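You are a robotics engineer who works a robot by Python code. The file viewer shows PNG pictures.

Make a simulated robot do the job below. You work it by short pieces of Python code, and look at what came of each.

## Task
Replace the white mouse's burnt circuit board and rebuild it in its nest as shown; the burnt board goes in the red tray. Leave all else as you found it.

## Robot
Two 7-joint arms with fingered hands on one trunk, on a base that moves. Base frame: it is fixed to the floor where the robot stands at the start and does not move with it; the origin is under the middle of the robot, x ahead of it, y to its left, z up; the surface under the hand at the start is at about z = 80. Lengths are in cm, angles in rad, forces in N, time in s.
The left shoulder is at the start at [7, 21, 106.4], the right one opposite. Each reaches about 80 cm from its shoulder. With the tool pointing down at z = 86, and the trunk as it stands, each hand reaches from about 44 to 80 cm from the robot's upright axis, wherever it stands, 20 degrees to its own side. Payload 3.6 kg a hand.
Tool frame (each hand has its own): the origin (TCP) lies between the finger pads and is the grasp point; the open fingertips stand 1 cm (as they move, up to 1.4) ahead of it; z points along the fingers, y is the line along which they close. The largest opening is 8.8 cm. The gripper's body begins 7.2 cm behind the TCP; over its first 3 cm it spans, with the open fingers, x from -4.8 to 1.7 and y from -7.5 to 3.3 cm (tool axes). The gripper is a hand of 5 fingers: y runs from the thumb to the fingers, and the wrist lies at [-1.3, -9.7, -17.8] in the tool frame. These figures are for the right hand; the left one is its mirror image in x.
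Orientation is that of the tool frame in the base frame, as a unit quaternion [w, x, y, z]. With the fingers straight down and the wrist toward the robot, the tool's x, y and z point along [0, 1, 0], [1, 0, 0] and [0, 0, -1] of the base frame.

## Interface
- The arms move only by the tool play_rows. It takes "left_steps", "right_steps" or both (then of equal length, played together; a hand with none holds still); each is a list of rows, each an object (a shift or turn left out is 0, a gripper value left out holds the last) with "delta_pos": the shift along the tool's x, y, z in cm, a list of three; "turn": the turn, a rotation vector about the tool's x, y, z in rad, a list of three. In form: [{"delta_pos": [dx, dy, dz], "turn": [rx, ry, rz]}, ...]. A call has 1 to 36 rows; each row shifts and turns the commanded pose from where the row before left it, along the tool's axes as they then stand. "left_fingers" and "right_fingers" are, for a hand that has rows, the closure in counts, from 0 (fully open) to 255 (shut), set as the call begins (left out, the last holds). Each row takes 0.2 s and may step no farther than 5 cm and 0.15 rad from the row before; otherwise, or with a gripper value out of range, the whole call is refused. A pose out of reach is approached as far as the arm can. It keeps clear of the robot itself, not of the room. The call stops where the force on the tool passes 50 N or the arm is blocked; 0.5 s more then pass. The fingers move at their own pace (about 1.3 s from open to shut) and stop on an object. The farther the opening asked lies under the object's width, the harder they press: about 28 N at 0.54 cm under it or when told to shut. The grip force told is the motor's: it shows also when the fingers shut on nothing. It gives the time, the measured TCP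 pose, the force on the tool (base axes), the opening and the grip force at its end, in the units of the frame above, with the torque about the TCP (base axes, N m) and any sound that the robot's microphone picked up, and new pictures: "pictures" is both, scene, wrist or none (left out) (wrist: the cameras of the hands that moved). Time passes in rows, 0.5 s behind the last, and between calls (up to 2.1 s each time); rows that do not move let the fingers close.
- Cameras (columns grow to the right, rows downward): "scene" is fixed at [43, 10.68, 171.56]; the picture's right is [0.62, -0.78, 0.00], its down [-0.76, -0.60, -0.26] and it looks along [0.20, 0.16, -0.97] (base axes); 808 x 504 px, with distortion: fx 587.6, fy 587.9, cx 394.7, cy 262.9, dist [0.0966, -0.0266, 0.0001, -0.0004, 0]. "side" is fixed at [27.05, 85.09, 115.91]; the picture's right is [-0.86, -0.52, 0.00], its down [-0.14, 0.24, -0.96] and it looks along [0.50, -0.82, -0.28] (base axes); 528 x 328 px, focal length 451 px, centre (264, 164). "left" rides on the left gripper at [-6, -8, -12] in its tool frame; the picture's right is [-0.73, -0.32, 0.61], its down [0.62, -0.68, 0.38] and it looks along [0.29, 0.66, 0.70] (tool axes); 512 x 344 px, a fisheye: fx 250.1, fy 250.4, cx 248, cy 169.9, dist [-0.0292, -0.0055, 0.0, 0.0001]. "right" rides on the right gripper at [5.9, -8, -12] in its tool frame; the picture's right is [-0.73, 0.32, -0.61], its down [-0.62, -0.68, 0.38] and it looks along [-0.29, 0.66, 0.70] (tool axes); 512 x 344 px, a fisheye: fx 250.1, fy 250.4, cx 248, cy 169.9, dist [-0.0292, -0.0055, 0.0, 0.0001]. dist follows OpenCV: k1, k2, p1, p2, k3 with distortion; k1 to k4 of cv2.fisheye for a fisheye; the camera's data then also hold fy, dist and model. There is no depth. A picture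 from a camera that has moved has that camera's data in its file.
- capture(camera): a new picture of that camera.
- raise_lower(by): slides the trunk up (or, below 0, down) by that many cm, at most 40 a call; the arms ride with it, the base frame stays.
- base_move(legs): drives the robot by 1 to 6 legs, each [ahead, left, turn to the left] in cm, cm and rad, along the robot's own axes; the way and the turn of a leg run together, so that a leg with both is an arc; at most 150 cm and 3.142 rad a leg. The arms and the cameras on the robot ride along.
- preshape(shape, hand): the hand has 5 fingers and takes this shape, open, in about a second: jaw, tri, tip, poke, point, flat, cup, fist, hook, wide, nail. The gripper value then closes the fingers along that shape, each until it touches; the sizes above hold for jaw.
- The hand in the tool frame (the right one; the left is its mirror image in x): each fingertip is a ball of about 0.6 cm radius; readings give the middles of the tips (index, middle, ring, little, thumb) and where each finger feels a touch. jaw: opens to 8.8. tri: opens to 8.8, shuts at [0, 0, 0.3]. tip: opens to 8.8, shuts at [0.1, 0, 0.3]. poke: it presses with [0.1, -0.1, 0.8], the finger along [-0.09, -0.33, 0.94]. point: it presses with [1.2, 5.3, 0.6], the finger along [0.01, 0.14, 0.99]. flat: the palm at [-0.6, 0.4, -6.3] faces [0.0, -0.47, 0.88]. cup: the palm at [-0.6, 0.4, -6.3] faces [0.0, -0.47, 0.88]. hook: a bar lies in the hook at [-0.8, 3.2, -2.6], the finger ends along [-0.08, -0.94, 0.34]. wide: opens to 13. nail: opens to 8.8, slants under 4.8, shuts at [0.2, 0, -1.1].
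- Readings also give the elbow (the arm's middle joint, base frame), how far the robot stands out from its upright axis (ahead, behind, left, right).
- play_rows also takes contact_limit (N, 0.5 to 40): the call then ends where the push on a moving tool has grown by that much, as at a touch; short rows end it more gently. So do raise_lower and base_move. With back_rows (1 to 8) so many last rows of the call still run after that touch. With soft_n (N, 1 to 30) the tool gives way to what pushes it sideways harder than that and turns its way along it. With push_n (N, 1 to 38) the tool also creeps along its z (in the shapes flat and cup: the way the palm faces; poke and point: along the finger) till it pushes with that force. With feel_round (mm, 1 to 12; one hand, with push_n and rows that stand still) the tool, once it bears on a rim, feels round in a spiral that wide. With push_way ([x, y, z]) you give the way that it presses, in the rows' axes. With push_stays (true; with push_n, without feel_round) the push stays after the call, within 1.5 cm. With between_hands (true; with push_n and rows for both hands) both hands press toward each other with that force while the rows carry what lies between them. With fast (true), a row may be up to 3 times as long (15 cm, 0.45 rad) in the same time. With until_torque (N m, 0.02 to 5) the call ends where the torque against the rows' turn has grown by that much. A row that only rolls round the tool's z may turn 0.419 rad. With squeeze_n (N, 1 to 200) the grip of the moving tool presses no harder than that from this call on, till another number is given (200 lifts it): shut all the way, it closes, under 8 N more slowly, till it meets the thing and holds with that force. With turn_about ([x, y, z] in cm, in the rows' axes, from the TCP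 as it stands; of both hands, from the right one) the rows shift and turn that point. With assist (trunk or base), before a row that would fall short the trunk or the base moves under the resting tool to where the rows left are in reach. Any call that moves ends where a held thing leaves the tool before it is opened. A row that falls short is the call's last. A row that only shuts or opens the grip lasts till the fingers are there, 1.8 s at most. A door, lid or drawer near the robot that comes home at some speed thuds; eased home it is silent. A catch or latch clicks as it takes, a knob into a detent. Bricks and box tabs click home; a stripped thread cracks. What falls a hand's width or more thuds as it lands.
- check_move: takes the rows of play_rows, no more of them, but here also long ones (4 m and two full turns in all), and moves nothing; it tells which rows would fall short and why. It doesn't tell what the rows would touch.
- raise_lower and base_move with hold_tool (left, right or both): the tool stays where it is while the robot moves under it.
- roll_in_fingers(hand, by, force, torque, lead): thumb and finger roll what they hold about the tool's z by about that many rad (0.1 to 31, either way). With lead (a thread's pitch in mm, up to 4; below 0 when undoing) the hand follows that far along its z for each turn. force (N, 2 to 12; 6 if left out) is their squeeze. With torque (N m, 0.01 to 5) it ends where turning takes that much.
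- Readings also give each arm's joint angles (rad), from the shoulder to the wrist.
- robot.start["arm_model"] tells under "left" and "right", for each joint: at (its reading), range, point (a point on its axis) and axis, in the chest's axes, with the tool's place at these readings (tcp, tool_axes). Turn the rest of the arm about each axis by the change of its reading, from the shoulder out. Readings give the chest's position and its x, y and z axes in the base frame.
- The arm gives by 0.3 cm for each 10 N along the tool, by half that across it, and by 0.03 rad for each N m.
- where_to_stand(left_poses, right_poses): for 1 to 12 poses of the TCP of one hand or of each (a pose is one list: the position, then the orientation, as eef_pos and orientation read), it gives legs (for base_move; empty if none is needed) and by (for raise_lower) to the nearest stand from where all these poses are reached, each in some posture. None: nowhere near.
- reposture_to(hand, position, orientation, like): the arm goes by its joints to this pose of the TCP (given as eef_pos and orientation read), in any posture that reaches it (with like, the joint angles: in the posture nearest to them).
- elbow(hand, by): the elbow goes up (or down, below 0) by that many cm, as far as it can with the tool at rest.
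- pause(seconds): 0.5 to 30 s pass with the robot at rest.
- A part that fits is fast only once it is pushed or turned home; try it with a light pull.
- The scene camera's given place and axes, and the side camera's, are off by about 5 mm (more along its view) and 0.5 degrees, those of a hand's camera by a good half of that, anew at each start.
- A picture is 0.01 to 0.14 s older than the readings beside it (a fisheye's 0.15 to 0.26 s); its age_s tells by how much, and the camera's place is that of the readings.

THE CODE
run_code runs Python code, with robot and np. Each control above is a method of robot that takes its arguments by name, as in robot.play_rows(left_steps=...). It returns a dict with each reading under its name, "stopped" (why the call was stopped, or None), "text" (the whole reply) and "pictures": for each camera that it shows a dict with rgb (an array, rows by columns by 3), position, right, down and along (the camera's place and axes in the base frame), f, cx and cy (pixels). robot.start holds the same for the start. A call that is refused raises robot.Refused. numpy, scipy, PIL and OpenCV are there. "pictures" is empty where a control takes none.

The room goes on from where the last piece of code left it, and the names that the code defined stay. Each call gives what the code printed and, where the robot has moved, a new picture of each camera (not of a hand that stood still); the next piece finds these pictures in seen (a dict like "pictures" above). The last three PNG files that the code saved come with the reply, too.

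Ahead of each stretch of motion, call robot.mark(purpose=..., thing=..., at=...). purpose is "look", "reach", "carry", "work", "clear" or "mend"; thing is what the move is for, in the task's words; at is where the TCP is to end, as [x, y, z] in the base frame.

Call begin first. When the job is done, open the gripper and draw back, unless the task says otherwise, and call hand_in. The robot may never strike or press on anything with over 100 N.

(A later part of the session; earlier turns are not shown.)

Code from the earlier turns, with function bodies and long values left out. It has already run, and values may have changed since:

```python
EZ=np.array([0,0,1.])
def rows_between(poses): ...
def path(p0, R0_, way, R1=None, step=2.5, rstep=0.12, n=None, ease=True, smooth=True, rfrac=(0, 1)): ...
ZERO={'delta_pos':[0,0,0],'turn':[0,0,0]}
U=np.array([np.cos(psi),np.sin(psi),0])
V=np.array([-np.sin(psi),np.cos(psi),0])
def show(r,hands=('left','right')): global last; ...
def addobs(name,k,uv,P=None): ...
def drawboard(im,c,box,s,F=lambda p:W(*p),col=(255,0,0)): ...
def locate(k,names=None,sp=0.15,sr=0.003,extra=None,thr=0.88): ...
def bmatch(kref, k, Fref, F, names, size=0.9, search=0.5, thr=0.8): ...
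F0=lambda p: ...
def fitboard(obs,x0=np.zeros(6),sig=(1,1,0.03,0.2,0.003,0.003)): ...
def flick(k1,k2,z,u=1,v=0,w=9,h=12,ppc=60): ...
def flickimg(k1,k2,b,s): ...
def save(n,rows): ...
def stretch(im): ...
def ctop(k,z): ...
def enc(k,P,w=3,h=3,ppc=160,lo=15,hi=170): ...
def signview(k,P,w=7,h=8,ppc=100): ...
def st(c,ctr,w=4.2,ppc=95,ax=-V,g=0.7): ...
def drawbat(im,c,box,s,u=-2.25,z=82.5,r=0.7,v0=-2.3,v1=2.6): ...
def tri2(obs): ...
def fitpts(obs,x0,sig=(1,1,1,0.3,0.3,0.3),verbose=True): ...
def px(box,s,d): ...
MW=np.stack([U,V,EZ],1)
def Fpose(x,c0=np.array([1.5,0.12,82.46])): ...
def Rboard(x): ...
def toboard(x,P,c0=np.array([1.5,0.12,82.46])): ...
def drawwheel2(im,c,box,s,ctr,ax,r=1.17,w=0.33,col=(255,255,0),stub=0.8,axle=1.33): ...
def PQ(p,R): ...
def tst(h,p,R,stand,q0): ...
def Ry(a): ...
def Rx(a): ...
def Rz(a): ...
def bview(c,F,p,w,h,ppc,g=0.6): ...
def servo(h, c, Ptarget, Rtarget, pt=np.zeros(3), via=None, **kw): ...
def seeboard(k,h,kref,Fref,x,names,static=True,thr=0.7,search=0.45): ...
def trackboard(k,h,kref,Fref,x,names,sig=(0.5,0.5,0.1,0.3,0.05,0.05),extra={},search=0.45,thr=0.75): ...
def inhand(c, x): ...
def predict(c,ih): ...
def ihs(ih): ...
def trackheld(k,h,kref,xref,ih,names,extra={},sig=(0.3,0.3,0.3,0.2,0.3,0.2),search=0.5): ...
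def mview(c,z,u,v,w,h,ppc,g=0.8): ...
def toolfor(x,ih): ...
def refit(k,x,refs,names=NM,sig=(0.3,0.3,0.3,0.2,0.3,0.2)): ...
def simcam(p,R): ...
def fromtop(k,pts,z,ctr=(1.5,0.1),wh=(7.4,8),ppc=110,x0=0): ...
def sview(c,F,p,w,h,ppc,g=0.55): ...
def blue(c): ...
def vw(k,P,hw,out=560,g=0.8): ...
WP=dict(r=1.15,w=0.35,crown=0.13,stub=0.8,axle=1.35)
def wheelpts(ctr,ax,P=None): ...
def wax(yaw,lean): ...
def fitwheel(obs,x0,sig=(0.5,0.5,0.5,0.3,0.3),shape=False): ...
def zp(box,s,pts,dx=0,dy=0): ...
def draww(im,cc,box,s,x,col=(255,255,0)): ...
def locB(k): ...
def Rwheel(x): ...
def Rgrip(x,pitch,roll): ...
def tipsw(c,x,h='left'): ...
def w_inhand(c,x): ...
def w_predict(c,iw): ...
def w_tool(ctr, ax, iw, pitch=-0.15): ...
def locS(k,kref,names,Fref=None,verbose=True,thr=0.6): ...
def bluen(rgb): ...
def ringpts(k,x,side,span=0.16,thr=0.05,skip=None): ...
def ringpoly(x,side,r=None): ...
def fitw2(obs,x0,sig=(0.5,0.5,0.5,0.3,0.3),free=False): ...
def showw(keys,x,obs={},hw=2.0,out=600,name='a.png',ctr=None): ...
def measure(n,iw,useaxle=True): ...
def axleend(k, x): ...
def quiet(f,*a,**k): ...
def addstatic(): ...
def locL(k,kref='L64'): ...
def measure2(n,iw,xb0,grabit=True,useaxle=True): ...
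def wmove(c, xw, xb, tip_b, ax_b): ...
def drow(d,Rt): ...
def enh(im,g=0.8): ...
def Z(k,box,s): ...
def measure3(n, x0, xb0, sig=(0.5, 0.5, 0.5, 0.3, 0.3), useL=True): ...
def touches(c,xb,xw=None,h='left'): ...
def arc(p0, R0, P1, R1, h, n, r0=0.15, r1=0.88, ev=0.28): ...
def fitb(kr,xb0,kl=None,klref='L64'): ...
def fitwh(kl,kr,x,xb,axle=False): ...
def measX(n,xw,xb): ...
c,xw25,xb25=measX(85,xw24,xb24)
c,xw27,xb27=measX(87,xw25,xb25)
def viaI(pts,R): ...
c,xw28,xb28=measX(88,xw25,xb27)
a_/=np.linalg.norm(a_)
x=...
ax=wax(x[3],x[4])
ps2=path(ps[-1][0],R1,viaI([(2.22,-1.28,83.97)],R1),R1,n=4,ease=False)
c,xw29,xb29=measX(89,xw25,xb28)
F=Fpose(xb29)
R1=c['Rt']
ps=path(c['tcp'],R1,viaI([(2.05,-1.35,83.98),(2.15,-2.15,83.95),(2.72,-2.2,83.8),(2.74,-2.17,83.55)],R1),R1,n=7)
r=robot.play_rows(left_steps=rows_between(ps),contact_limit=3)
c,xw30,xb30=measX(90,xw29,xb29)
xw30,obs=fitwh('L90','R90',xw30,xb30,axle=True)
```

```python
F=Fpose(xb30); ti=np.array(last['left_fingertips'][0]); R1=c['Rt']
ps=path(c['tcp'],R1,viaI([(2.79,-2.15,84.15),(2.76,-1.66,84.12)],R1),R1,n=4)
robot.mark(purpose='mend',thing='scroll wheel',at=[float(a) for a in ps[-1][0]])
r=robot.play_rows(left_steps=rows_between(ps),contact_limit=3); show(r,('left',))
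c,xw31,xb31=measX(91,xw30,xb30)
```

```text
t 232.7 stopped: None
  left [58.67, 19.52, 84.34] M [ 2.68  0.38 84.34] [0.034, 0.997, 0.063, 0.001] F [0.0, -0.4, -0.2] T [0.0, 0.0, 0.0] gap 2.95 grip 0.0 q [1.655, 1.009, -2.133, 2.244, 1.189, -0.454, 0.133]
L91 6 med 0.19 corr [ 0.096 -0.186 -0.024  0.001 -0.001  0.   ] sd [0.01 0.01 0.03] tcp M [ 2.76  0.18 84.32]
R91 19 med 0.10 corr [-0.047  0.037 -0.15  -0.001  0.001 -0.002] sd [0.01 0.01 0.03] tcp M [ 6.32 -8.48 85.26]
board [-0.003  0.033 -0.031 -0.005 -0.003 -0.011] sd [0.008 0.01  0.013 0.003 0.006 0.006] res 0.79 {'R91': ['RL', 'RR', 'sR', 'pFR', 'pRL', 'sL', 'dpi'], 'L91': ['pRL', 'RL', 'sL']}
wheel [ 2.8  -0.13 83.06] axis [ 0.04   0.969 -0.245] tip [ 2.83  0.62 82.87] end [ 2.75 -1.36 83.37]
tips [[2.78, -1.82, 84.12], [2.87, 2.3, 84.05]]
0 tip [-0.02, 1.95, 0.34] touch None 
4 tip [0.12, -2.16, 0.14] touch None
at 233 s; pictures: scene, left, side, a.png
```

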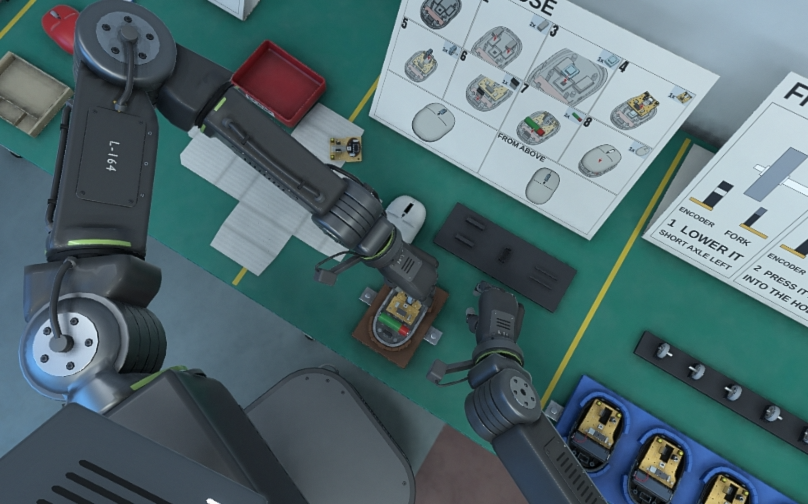

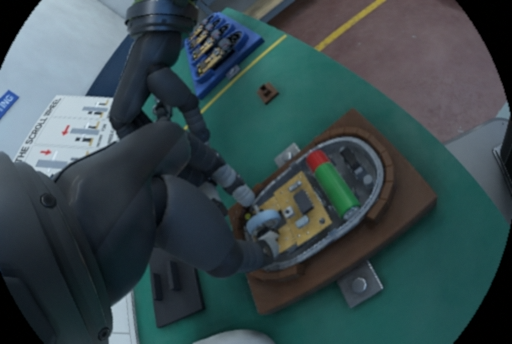

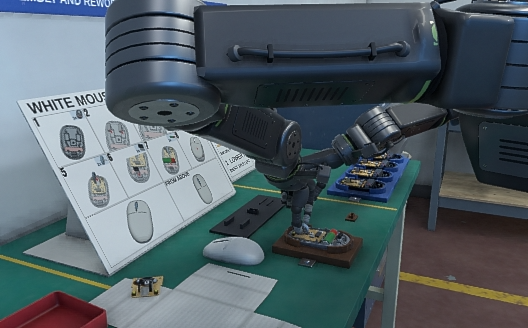

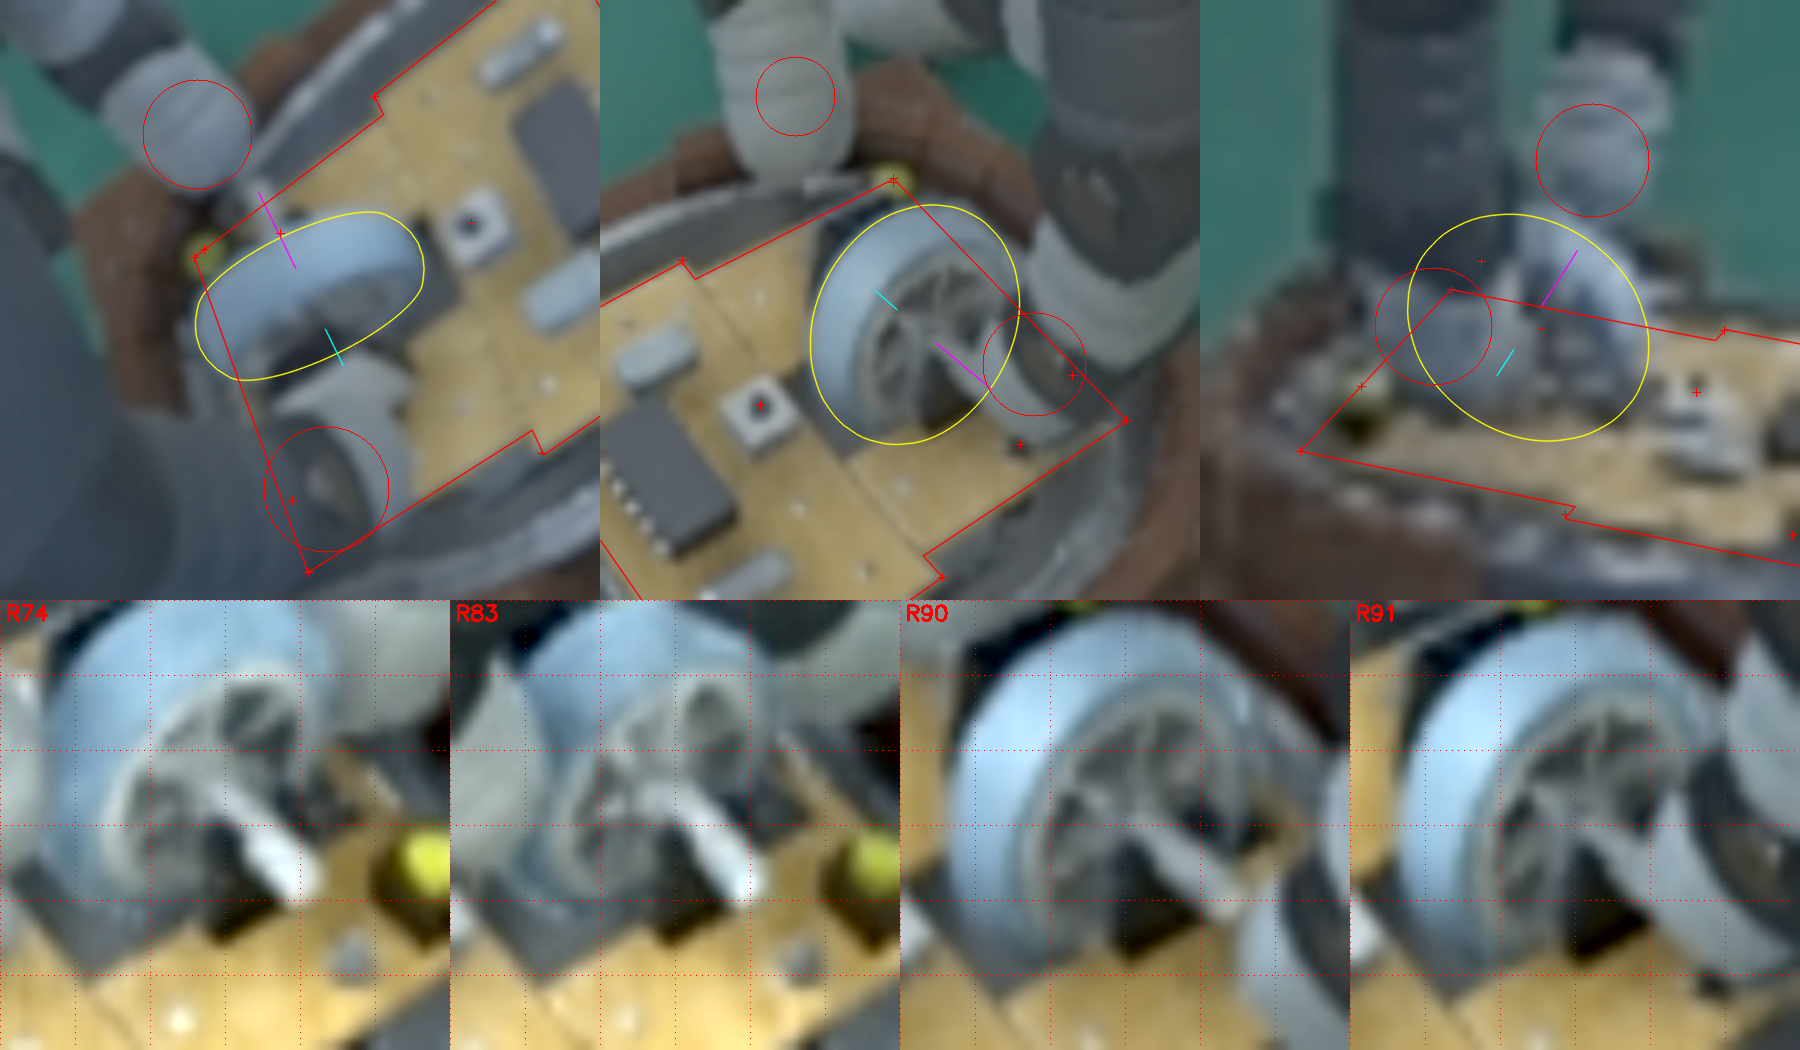

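```python
Rt=c['Rt']
robot.mark(purpose='work',thing='scroll wheel',at=[float(a) for a in c['tcp']+0.15*V-0.28*EZ])
r=robot.play_rows(left_steps=[drow(0.15*V-0.08*EZ-0.02*U,Rt)]+[drow(-0.05*EZ,Rt)]*4+[ZERO]*2,contact_limit=4); show(r,('left',))
c,xw32,xb32=measX(92,xw29,xb31)
```

```text
t 234.2 stopped: None
  left [58.63, 19.66, 83.97] M [ 2.66  0.53 83.97] [0.033, 0.997, 0.063, 0.001] F [0.5, -1.2, 0.0] T [0.02, -0.01, 0.01] gap 2.95 grip 0.1 q [1.649, 1.012, -2.136, 2.241, 1.187, -0.45, 0.126]
  | left_mean force: [-0.25, -0.04, -0.15]
  | right_mean force: [0.2, 0.2, -0.58]
L92 5 med 0.11 corr [ 0.068 -0.024  0.061  0.001 -0.    -0.001] sd [0.01 0.02 0.03] tcp M [ 2.73  0.49 84.03]
R92 19 med 0.11 corr [-0.046  0.036 -0.15  -0.001  0.001 -0.002] sd [0.01 0.01 0.03] tcp M [ 6.32 -8.48 85.26]
board [-0.012  0.057 -0.029  0.002 -0.    -0.006] sd [0.008 0.01  0.013 0.003 0.006 0.006] res 0.54 {'R92': ['RL', 'RR', 'sR', 'pFR', 'pRL', 'sL', 'dpi'], 'L92': ['pRL', 'RL', 'sL']}
wheel [ 2.81 -0.17 83.2 ] axis [0.023 0.999 0.037] tip [ 2.83  0.59 83.23] end [ 2.78 -1.44 83.16]
tips [[2.73, -1.54, 83.84], [2.86, 2.58, 83.77]]
0 tip [-0.02, 1.95, 0.34] touch None 
4 tip [0.12, -2.16, 0.14] touch None
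at 234 s; pictures: scene, side, a.png
```

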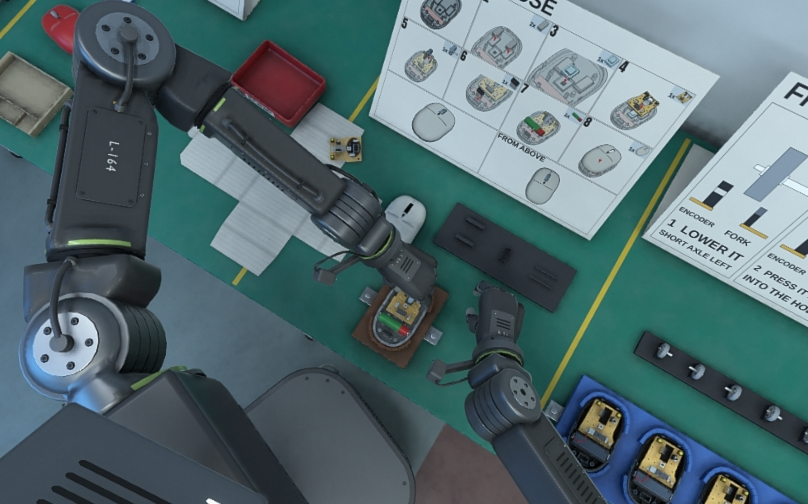

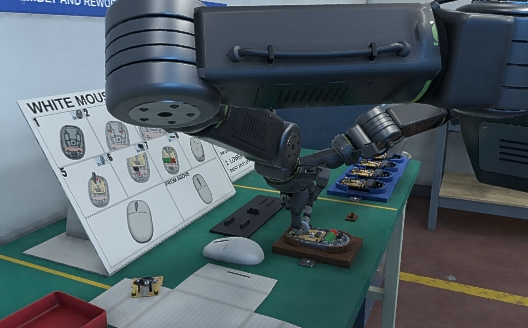

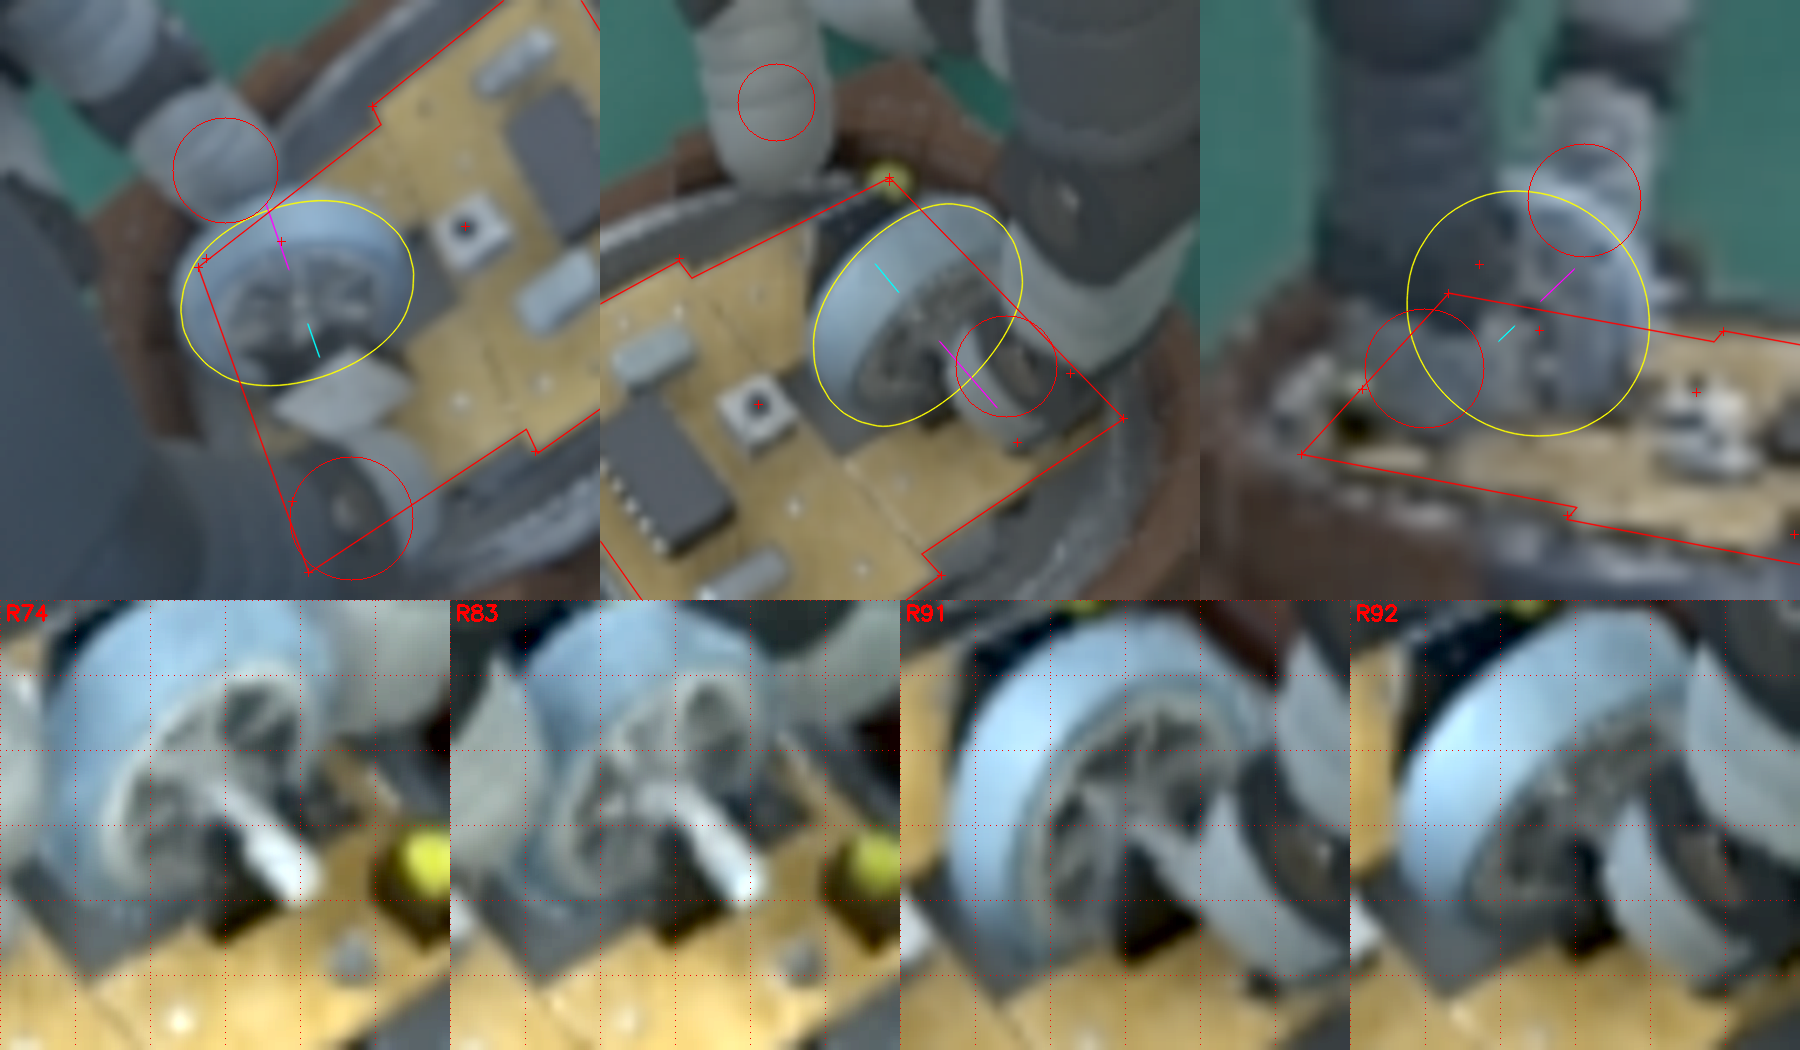

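```python
F=Fpose(xb32)
for lean0,v0 in ((0.12,-0.17),(0.22,-0.17),(0.15,-0.05)):
    x=np.r_[F((2.8,v0,83.21+0.7*lean0)),0.12,lean0]
    x,obs=fitwh('L92','R92',x,xb32); print(len(obs['L92']['ringL']),len(obs['R92']['ringR']))
    if lean0==0.22: xw32=x; ob32=obs
quiet(showw,['L92','R92','D92'],xw32,ob32)
```

```text
wheel [ 2.75 -0.16 83.32] axis [-0.012  0.988  0.155] tip [ 2.74  0.6  83.44] end [ 2.77 -1.42 83.13]
28 25
wheel [ 2.75 -0.16 83.33] axis [-0.012  0.988  0.157] tip [ 2.74  0.6  83.45] end [ 2.76 -1.41 83.13]
29 26
wheel [ 2.75 -0.14 83.32] axis [-0.027  0.986  0.166] tip [ 2.73  0.62 83.45] end [ 2.79 -1.39 83.11]
28 27
at 234 s; pictures: a.png
```

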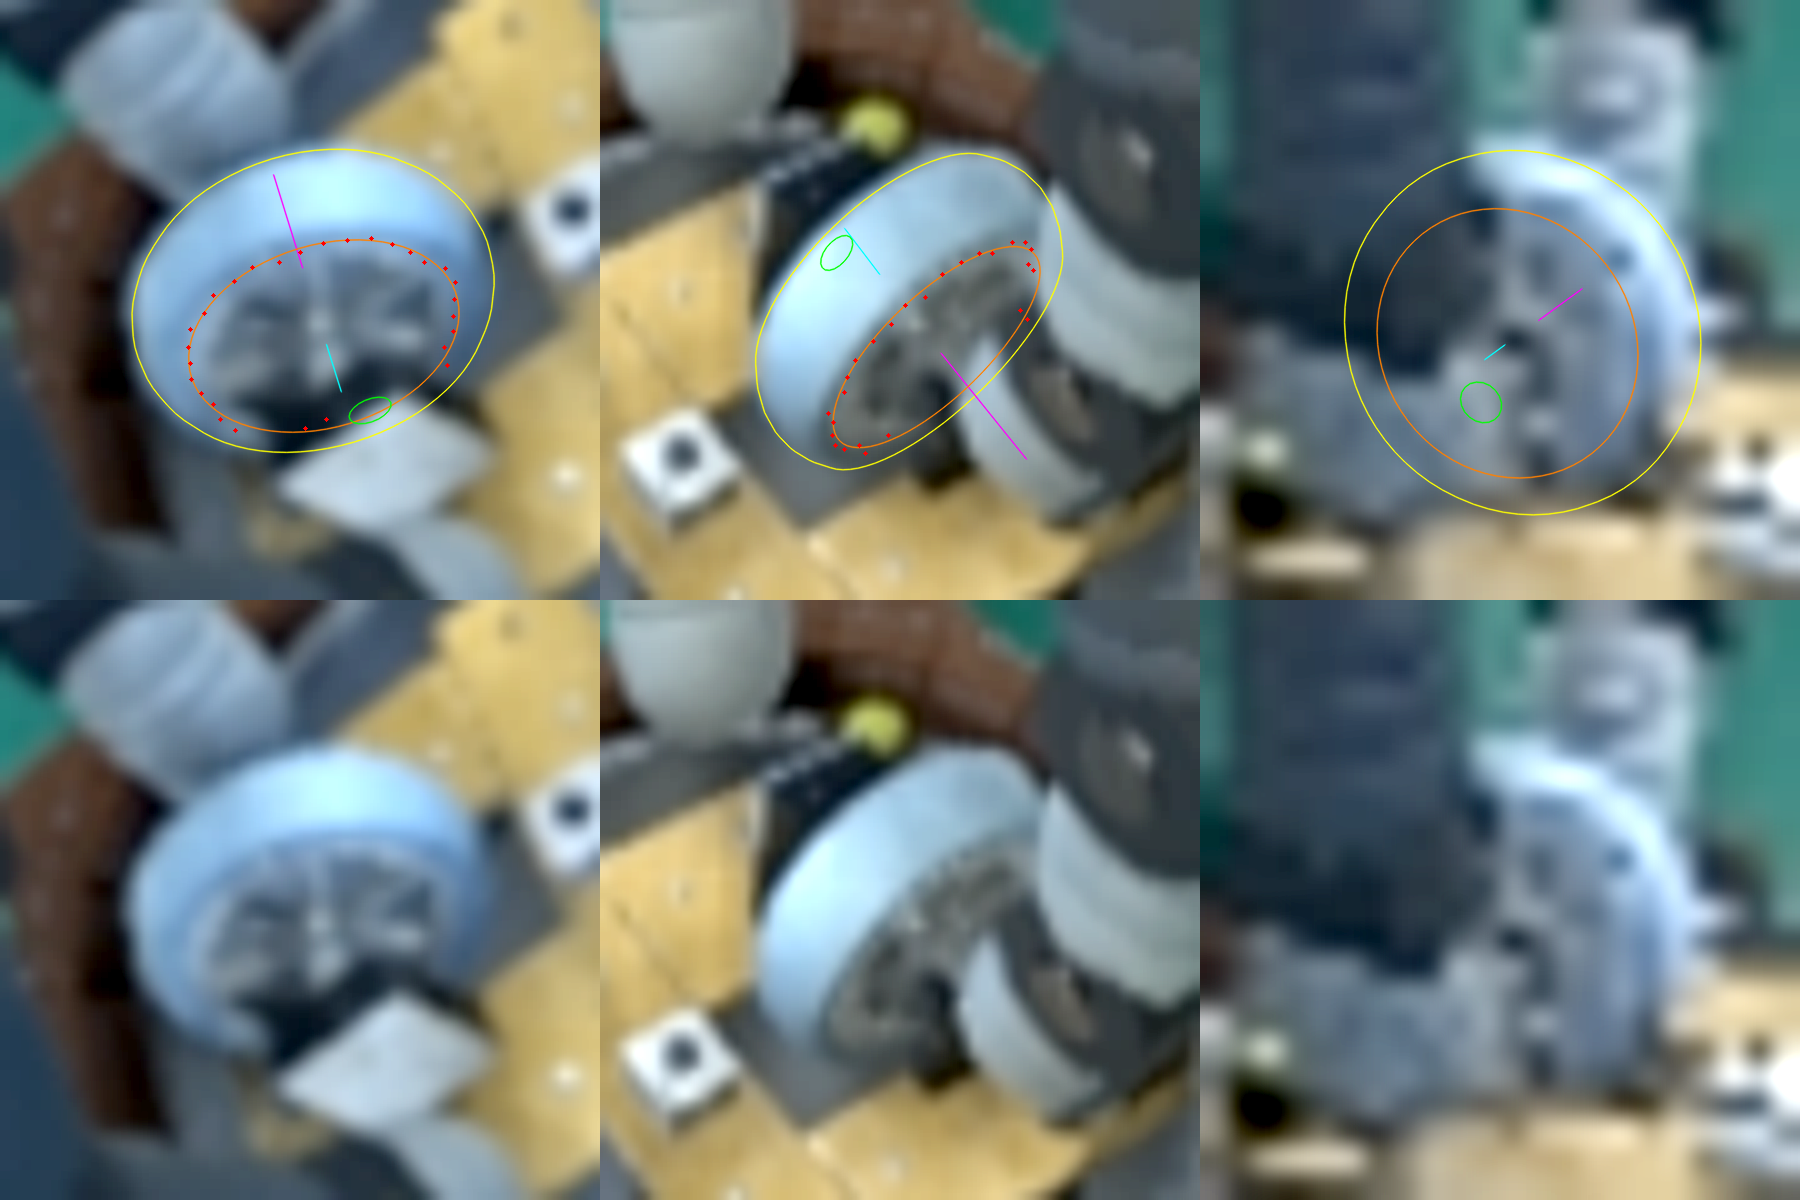

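```python
Rt=c['Rt']
robot.mark(purpose='work',thing='scroll wheel',at=[float(a) for a in c['tcp']+0.22*V+0.12*EZ])
r=robot.play_rows(left_steps=[drow(0.04*EZ,Rt)]+[drow(0.03*V+0.012*EZ,Rt)]*7+[ZERO]*2,contact_limit=4); show(r,('left',))
c,xw33,xb33=measX(93,np.r_[F((2.78,-0.05,83.23)),0.12,0.03],xb32)
```

```text
t 236.5 stopped: None
  left [58.6, 19.85, 84.16] M [ 2.65  0.72 84.16] [0.033, 0.997, 0.063, 0.001] F [-0.4, -0.3, 0.6] T [0.0, 0.03, 0.02] gap 2.96 grip 0.1 q [1.653, 1.021, -2.142, 2.246, 1.196, -0.449, 0.113]
  | left_mean force: [0.49, -0.22, -0.06]
  | left_touch: [[-0.07, 1.79, 0.81], -, -, -, -]
  | right_mean force: [0.01, -0.29, 0.22]
L93 5 med 0.25 corr [ 0.042  0.055 -0.052  0.     0.    -0.001] sd [0.01 0.01 0.03] tcp M [ 2.7   0.77 84.11]
R93 18 med 0.11 corr [-0.05   0.037 -0.149 -0.001  0.001 -0.002] sd [0.01 0.01 0.03] tcp M [ 6.32 -8.48 85.27]
board [-0.011  0.067 -0.026  0.005  0.003 -0.007] sd [0.008 0.01  0.013 0.003 0.006 0.006] res 0.78 {'R93': ['RL', 'RR', 'sR', 'pFR', 'pRL', 'sL', 'dpi'], 'L93': ['pRL', 'RL', 'sL']}
wheel [ 2.750e+00 -7.000e-02  8.323e+01] axis [ 0.007  1.    -0.   ] tip [ 2.76  0.7  83.23] end [ 2.74 -1.34 83.23]
tips [[2.71, -1.27, 83.92], [2.84, 2.84, 83.83]]
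0 tip [-0.02, 1.95, 0.34] touch [ 2.65 -1.14 83.44] 
4 tip [0.12, -2.16, 0.14] touch None
at 237 s; pictures: scene, side, a.png
```

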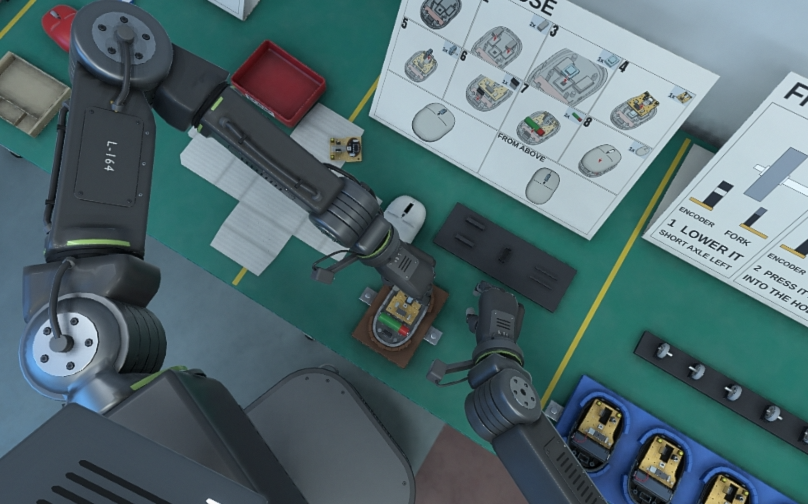

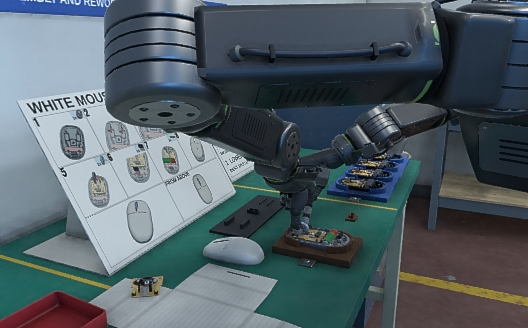

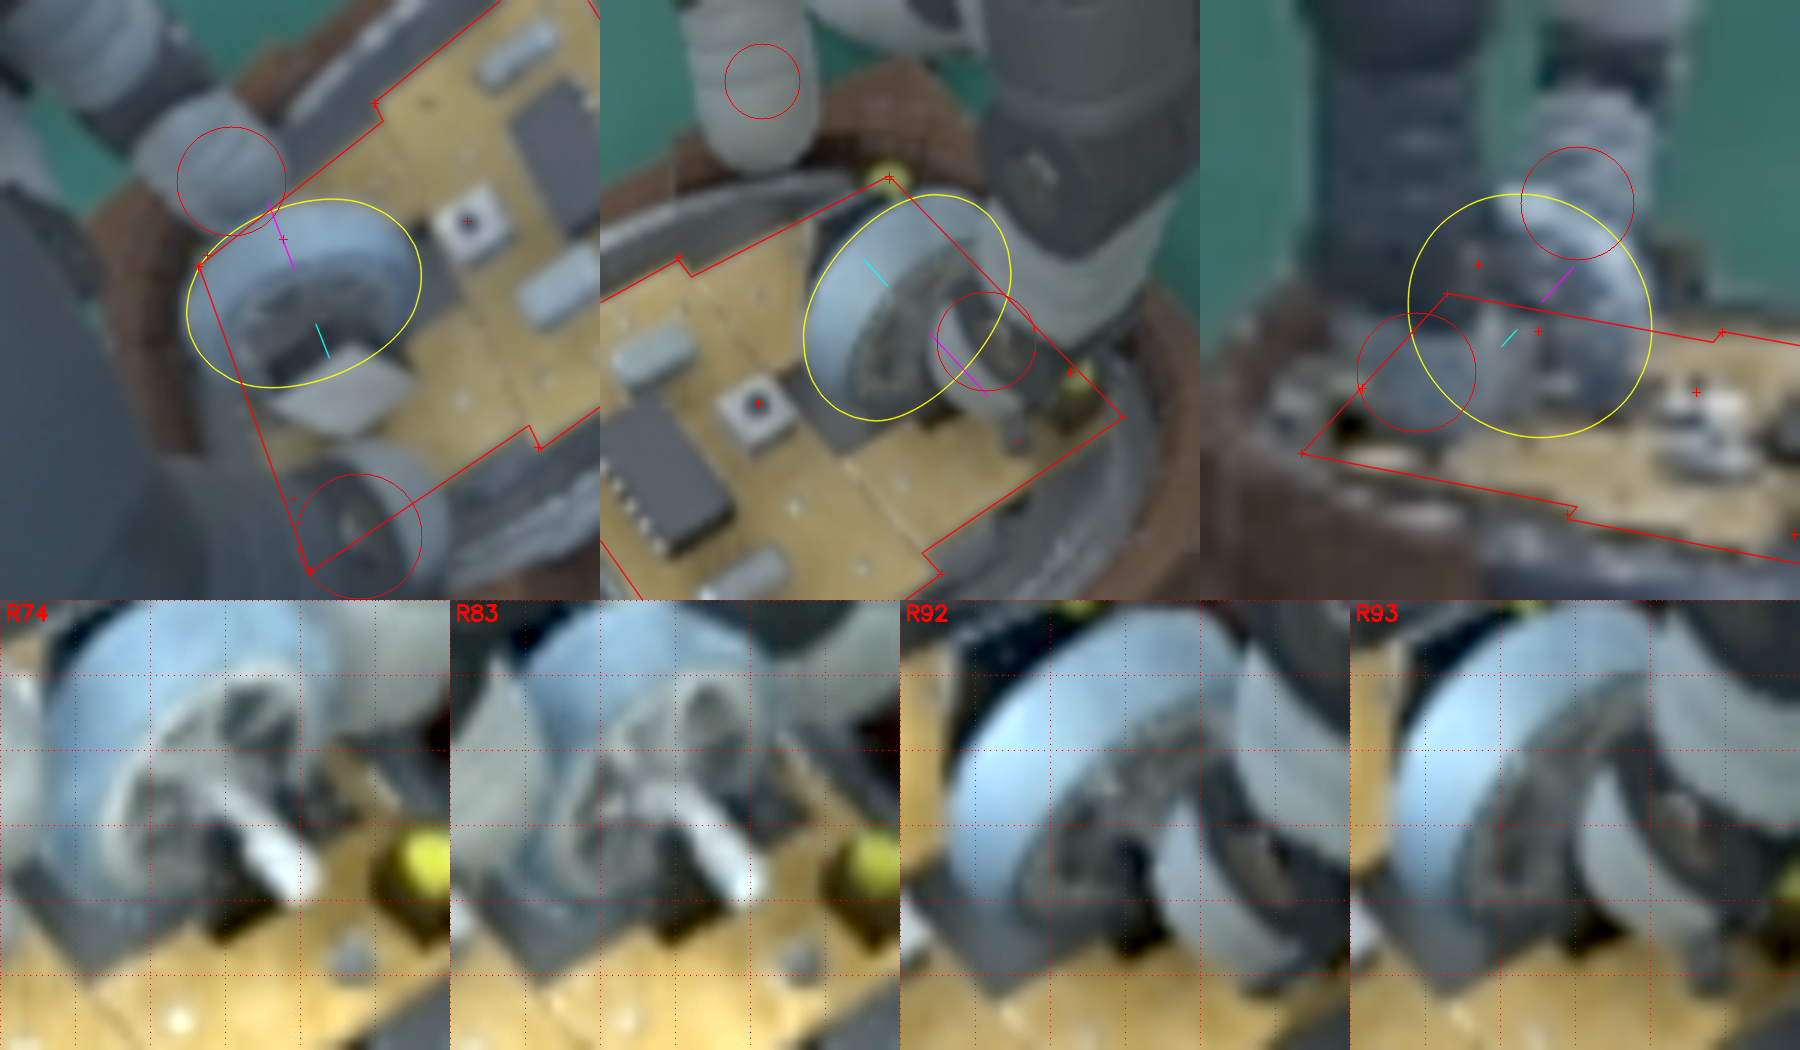

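```python
Rt=c['Rt']
robot.mark(purpose='work',thing='scroll wheel',at=[float(a) for a in c['tcp']+0.13*V])
r=robot.play_rows(left_steps=[drow(0.045*V-0.01*EZ,Rt)]*3+[ZERO]*2,contact_limit=3); show(r,('left',))
c,xw34,xb34=measX(94,np.r_[F((2.76,0.0,83.23)),0.12,0.0],xb33)
```

```text
t 238.2 stopped: None
  left [58.53, 19.78, 84.06] M [ 2.58  0.66 84.06] [0.034, 0.997, 0.063, 0.001] F [-0.5, 0.2, 1.1] T [-0.02, 0.03, -0.01] gap 3.03 grip 0.1 q [1.653, 1.025, -2.142, 2.246, 1.194, -0.449, 0.112]
  | left_mean force: [0.21, -0.3, 1.47]
  | left_touch: [[0.14, 1.93, 0.83], -, -, -, -]
  | right_mean force: [-0.05, 0.24, -0.08]
L94 5 med 0.18 corr [ 0.078  0.172 -0.024  0.001 -0.001 -0.001] sd [0.01 0.01 0.03] tcp M [ 2.67  0.82 84.04]
R94 19 med 0.11 corr [-0.046  0.041 -0.157 -0.001  0.001 -0.003] sd [0.01 0.01 0.03] tcp M [ 6.32 -8.48 85.26]
board [-0.011  0.092 -0.026  0.006  0.    -0.008] sd [0.008 0.01  0.013 0.003 0.006 0.006] res 0.74 {'R94': ['RL', 'RR', 'sR', 'pFR', 'pRL', 'sL', 'dpi'], 'L94': ['pRL', 'RL', 'sL']}
wheel [ 2.770e+00 -5.000e-02  8.322e+01] axis [-0.019  1.     0.021] tip [ 2.75  0.72 83.24] end [ 2.79 -1.32 83.2 ]
tips [[2.68, -1.25, 83.84], [2.82, 2.87, 83.77]]
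0 tip [-0.02, 1.95, 0.34] touch [ 2.83 -1.26 83.35] 
4 tip [0.12, -2.16, 0.14] touch None
at 238 s; pictures: scene, side, a.png
```

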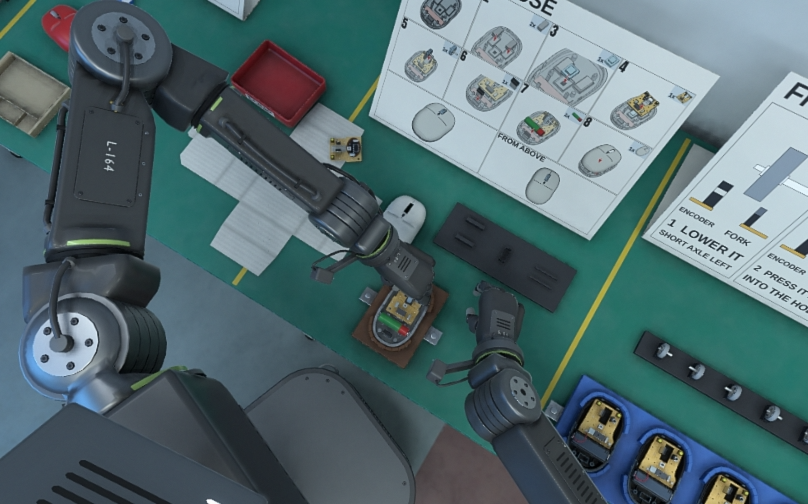

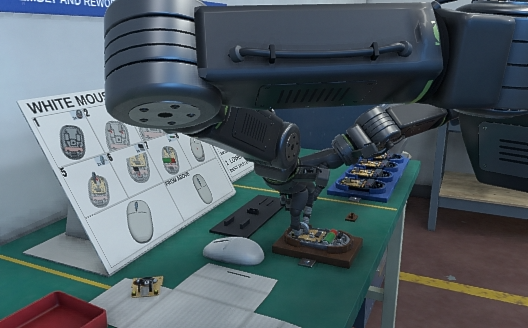

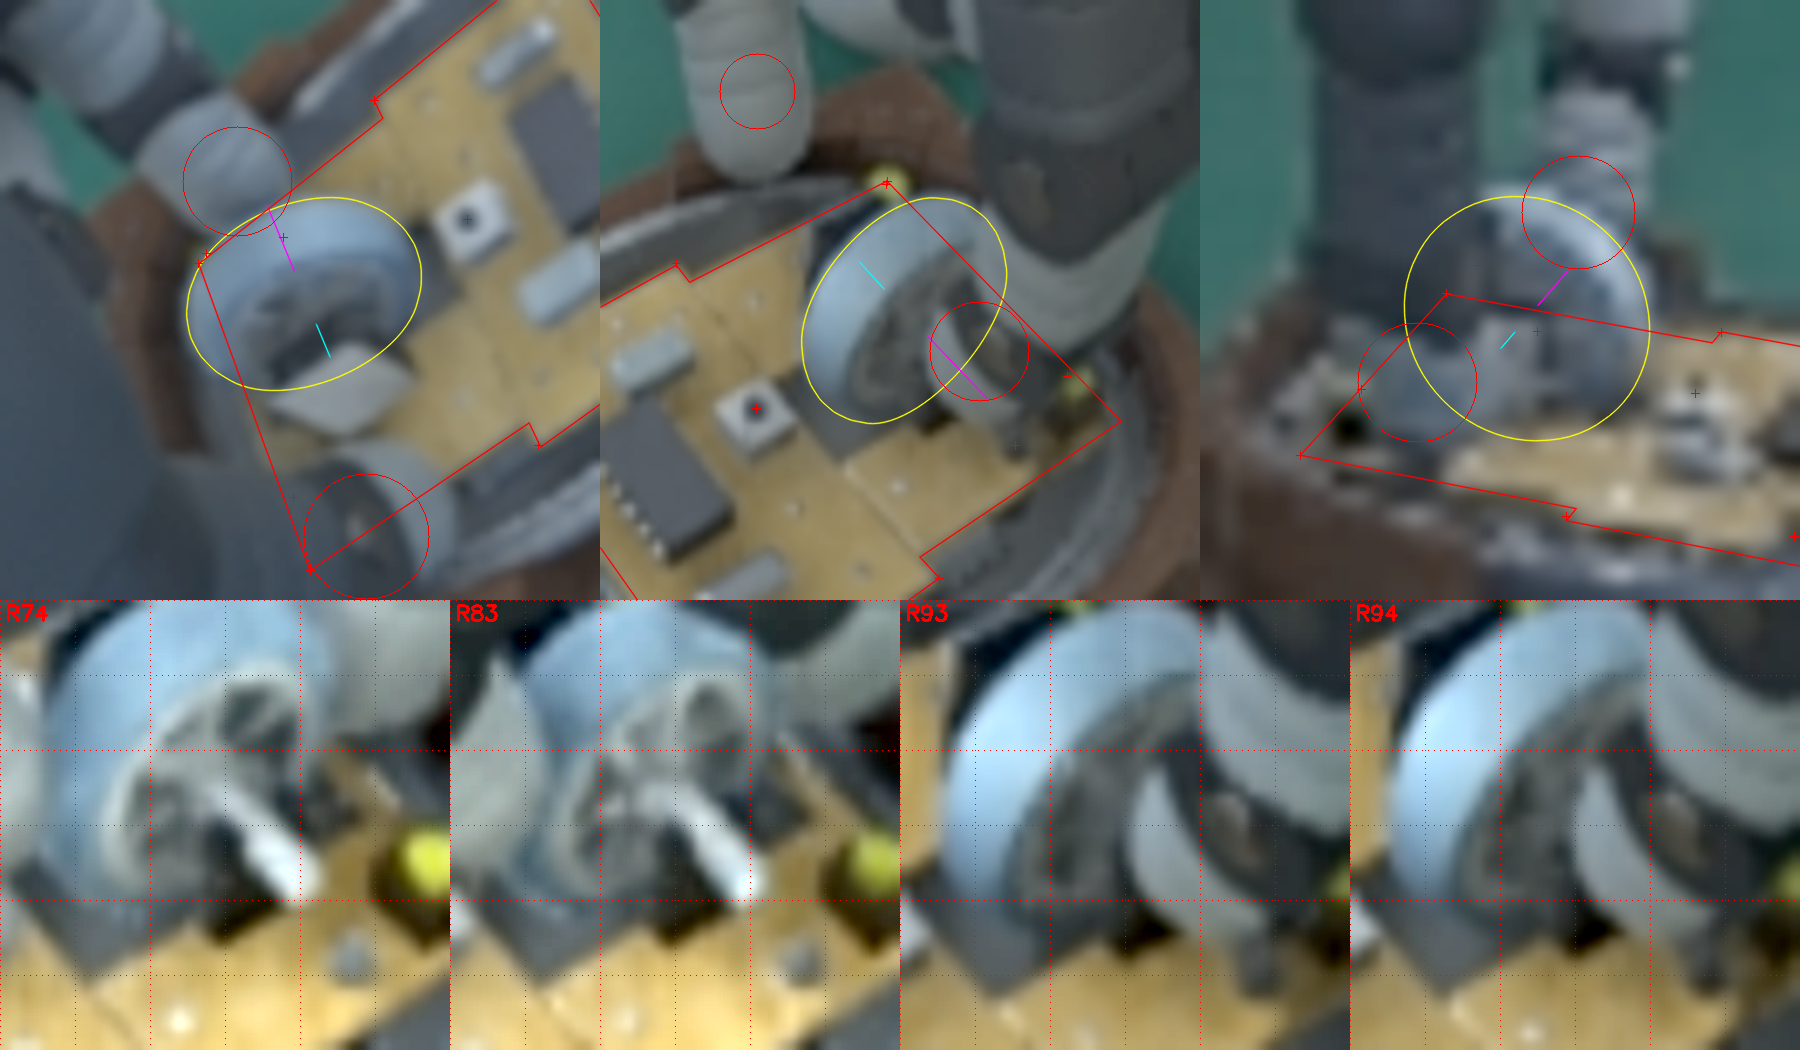

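```python
Rt=c['Rt']
robot.mark(purpose='work',thing='scroll wheel',at=[float(a) for a in c['tcp']+0.15*V])
r=robot.play_rows(left_steps=[drow(0.06*V+0.01*U,Rt)]*3+[ZERO]*2,contact_limit=4); show(r,('left',))
c,xw35,xb35=measX(95,np.r_[F((2.76,0.04,83.23)),0.12,0.0],xb34)
```

```text
t 239.7 stopped: None
  left [58.58, 20.08, 83.98] M [ 2.66  0.95 83.98] [0.034, 0.997, 0.063, 0.001] F [-0.2, 0.0, 1.3] T [-0.03, 0.02, 0.01] gap 2.98 grip 0.0 q [1.655, 1.026, -2.145, 2.244, 1.201, -0.445, 0.103]
  | left_mean force: [-0.3, -0.52, 2.06]
  | left_touch: [[0.16, 1.93, 0.81], -, -, -, -]
  | right_mean force: [-0.22, 0.3, 0.09]
L95 6 med 0.09 corr [ 0.065 -0.024  0.058  0.001  0.    -0.001] sd [0.01 0.01 0.03] tcp M [ 2.72  0.92 84.04]
R95 18 med 0.09 corr [-0.051  0.03  -0.143 -0.001  0.001 -0.003] sd [0.01 0.01 0.03] tcp M [ 6.3  -8.49 85.27]
board [-0.004  0.097 -0.027  0.008 -0.001 -0.008] sd [0.008 0.01  0.013 0.003 0.006 0.006] res 0.83 {'R95': ['RL', 'RR', 'sR', 'pFR', 'pRL', 'sL', 'dpi'], 'L95': ['pRL', 'RL', 'sL']}
wheel [ 2.790e+00 -2.000e-02  8.323e+01] axis [-0.025  0.999  0.03 ] tip [ 2.77  0.75 83.25] end [ 2.82 -1.29 83.19]
tips [[2.85, -1.21, 83.87], [2.87, 2.95, 83.77]]
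0 tip [0.11, 2.0, 0.32] touch [ 2.89 -1.17 83.37] 
4 tip [0.12, -2.16, 0.14] touch None
at 240 s; pictures: scene, side, a.png
```

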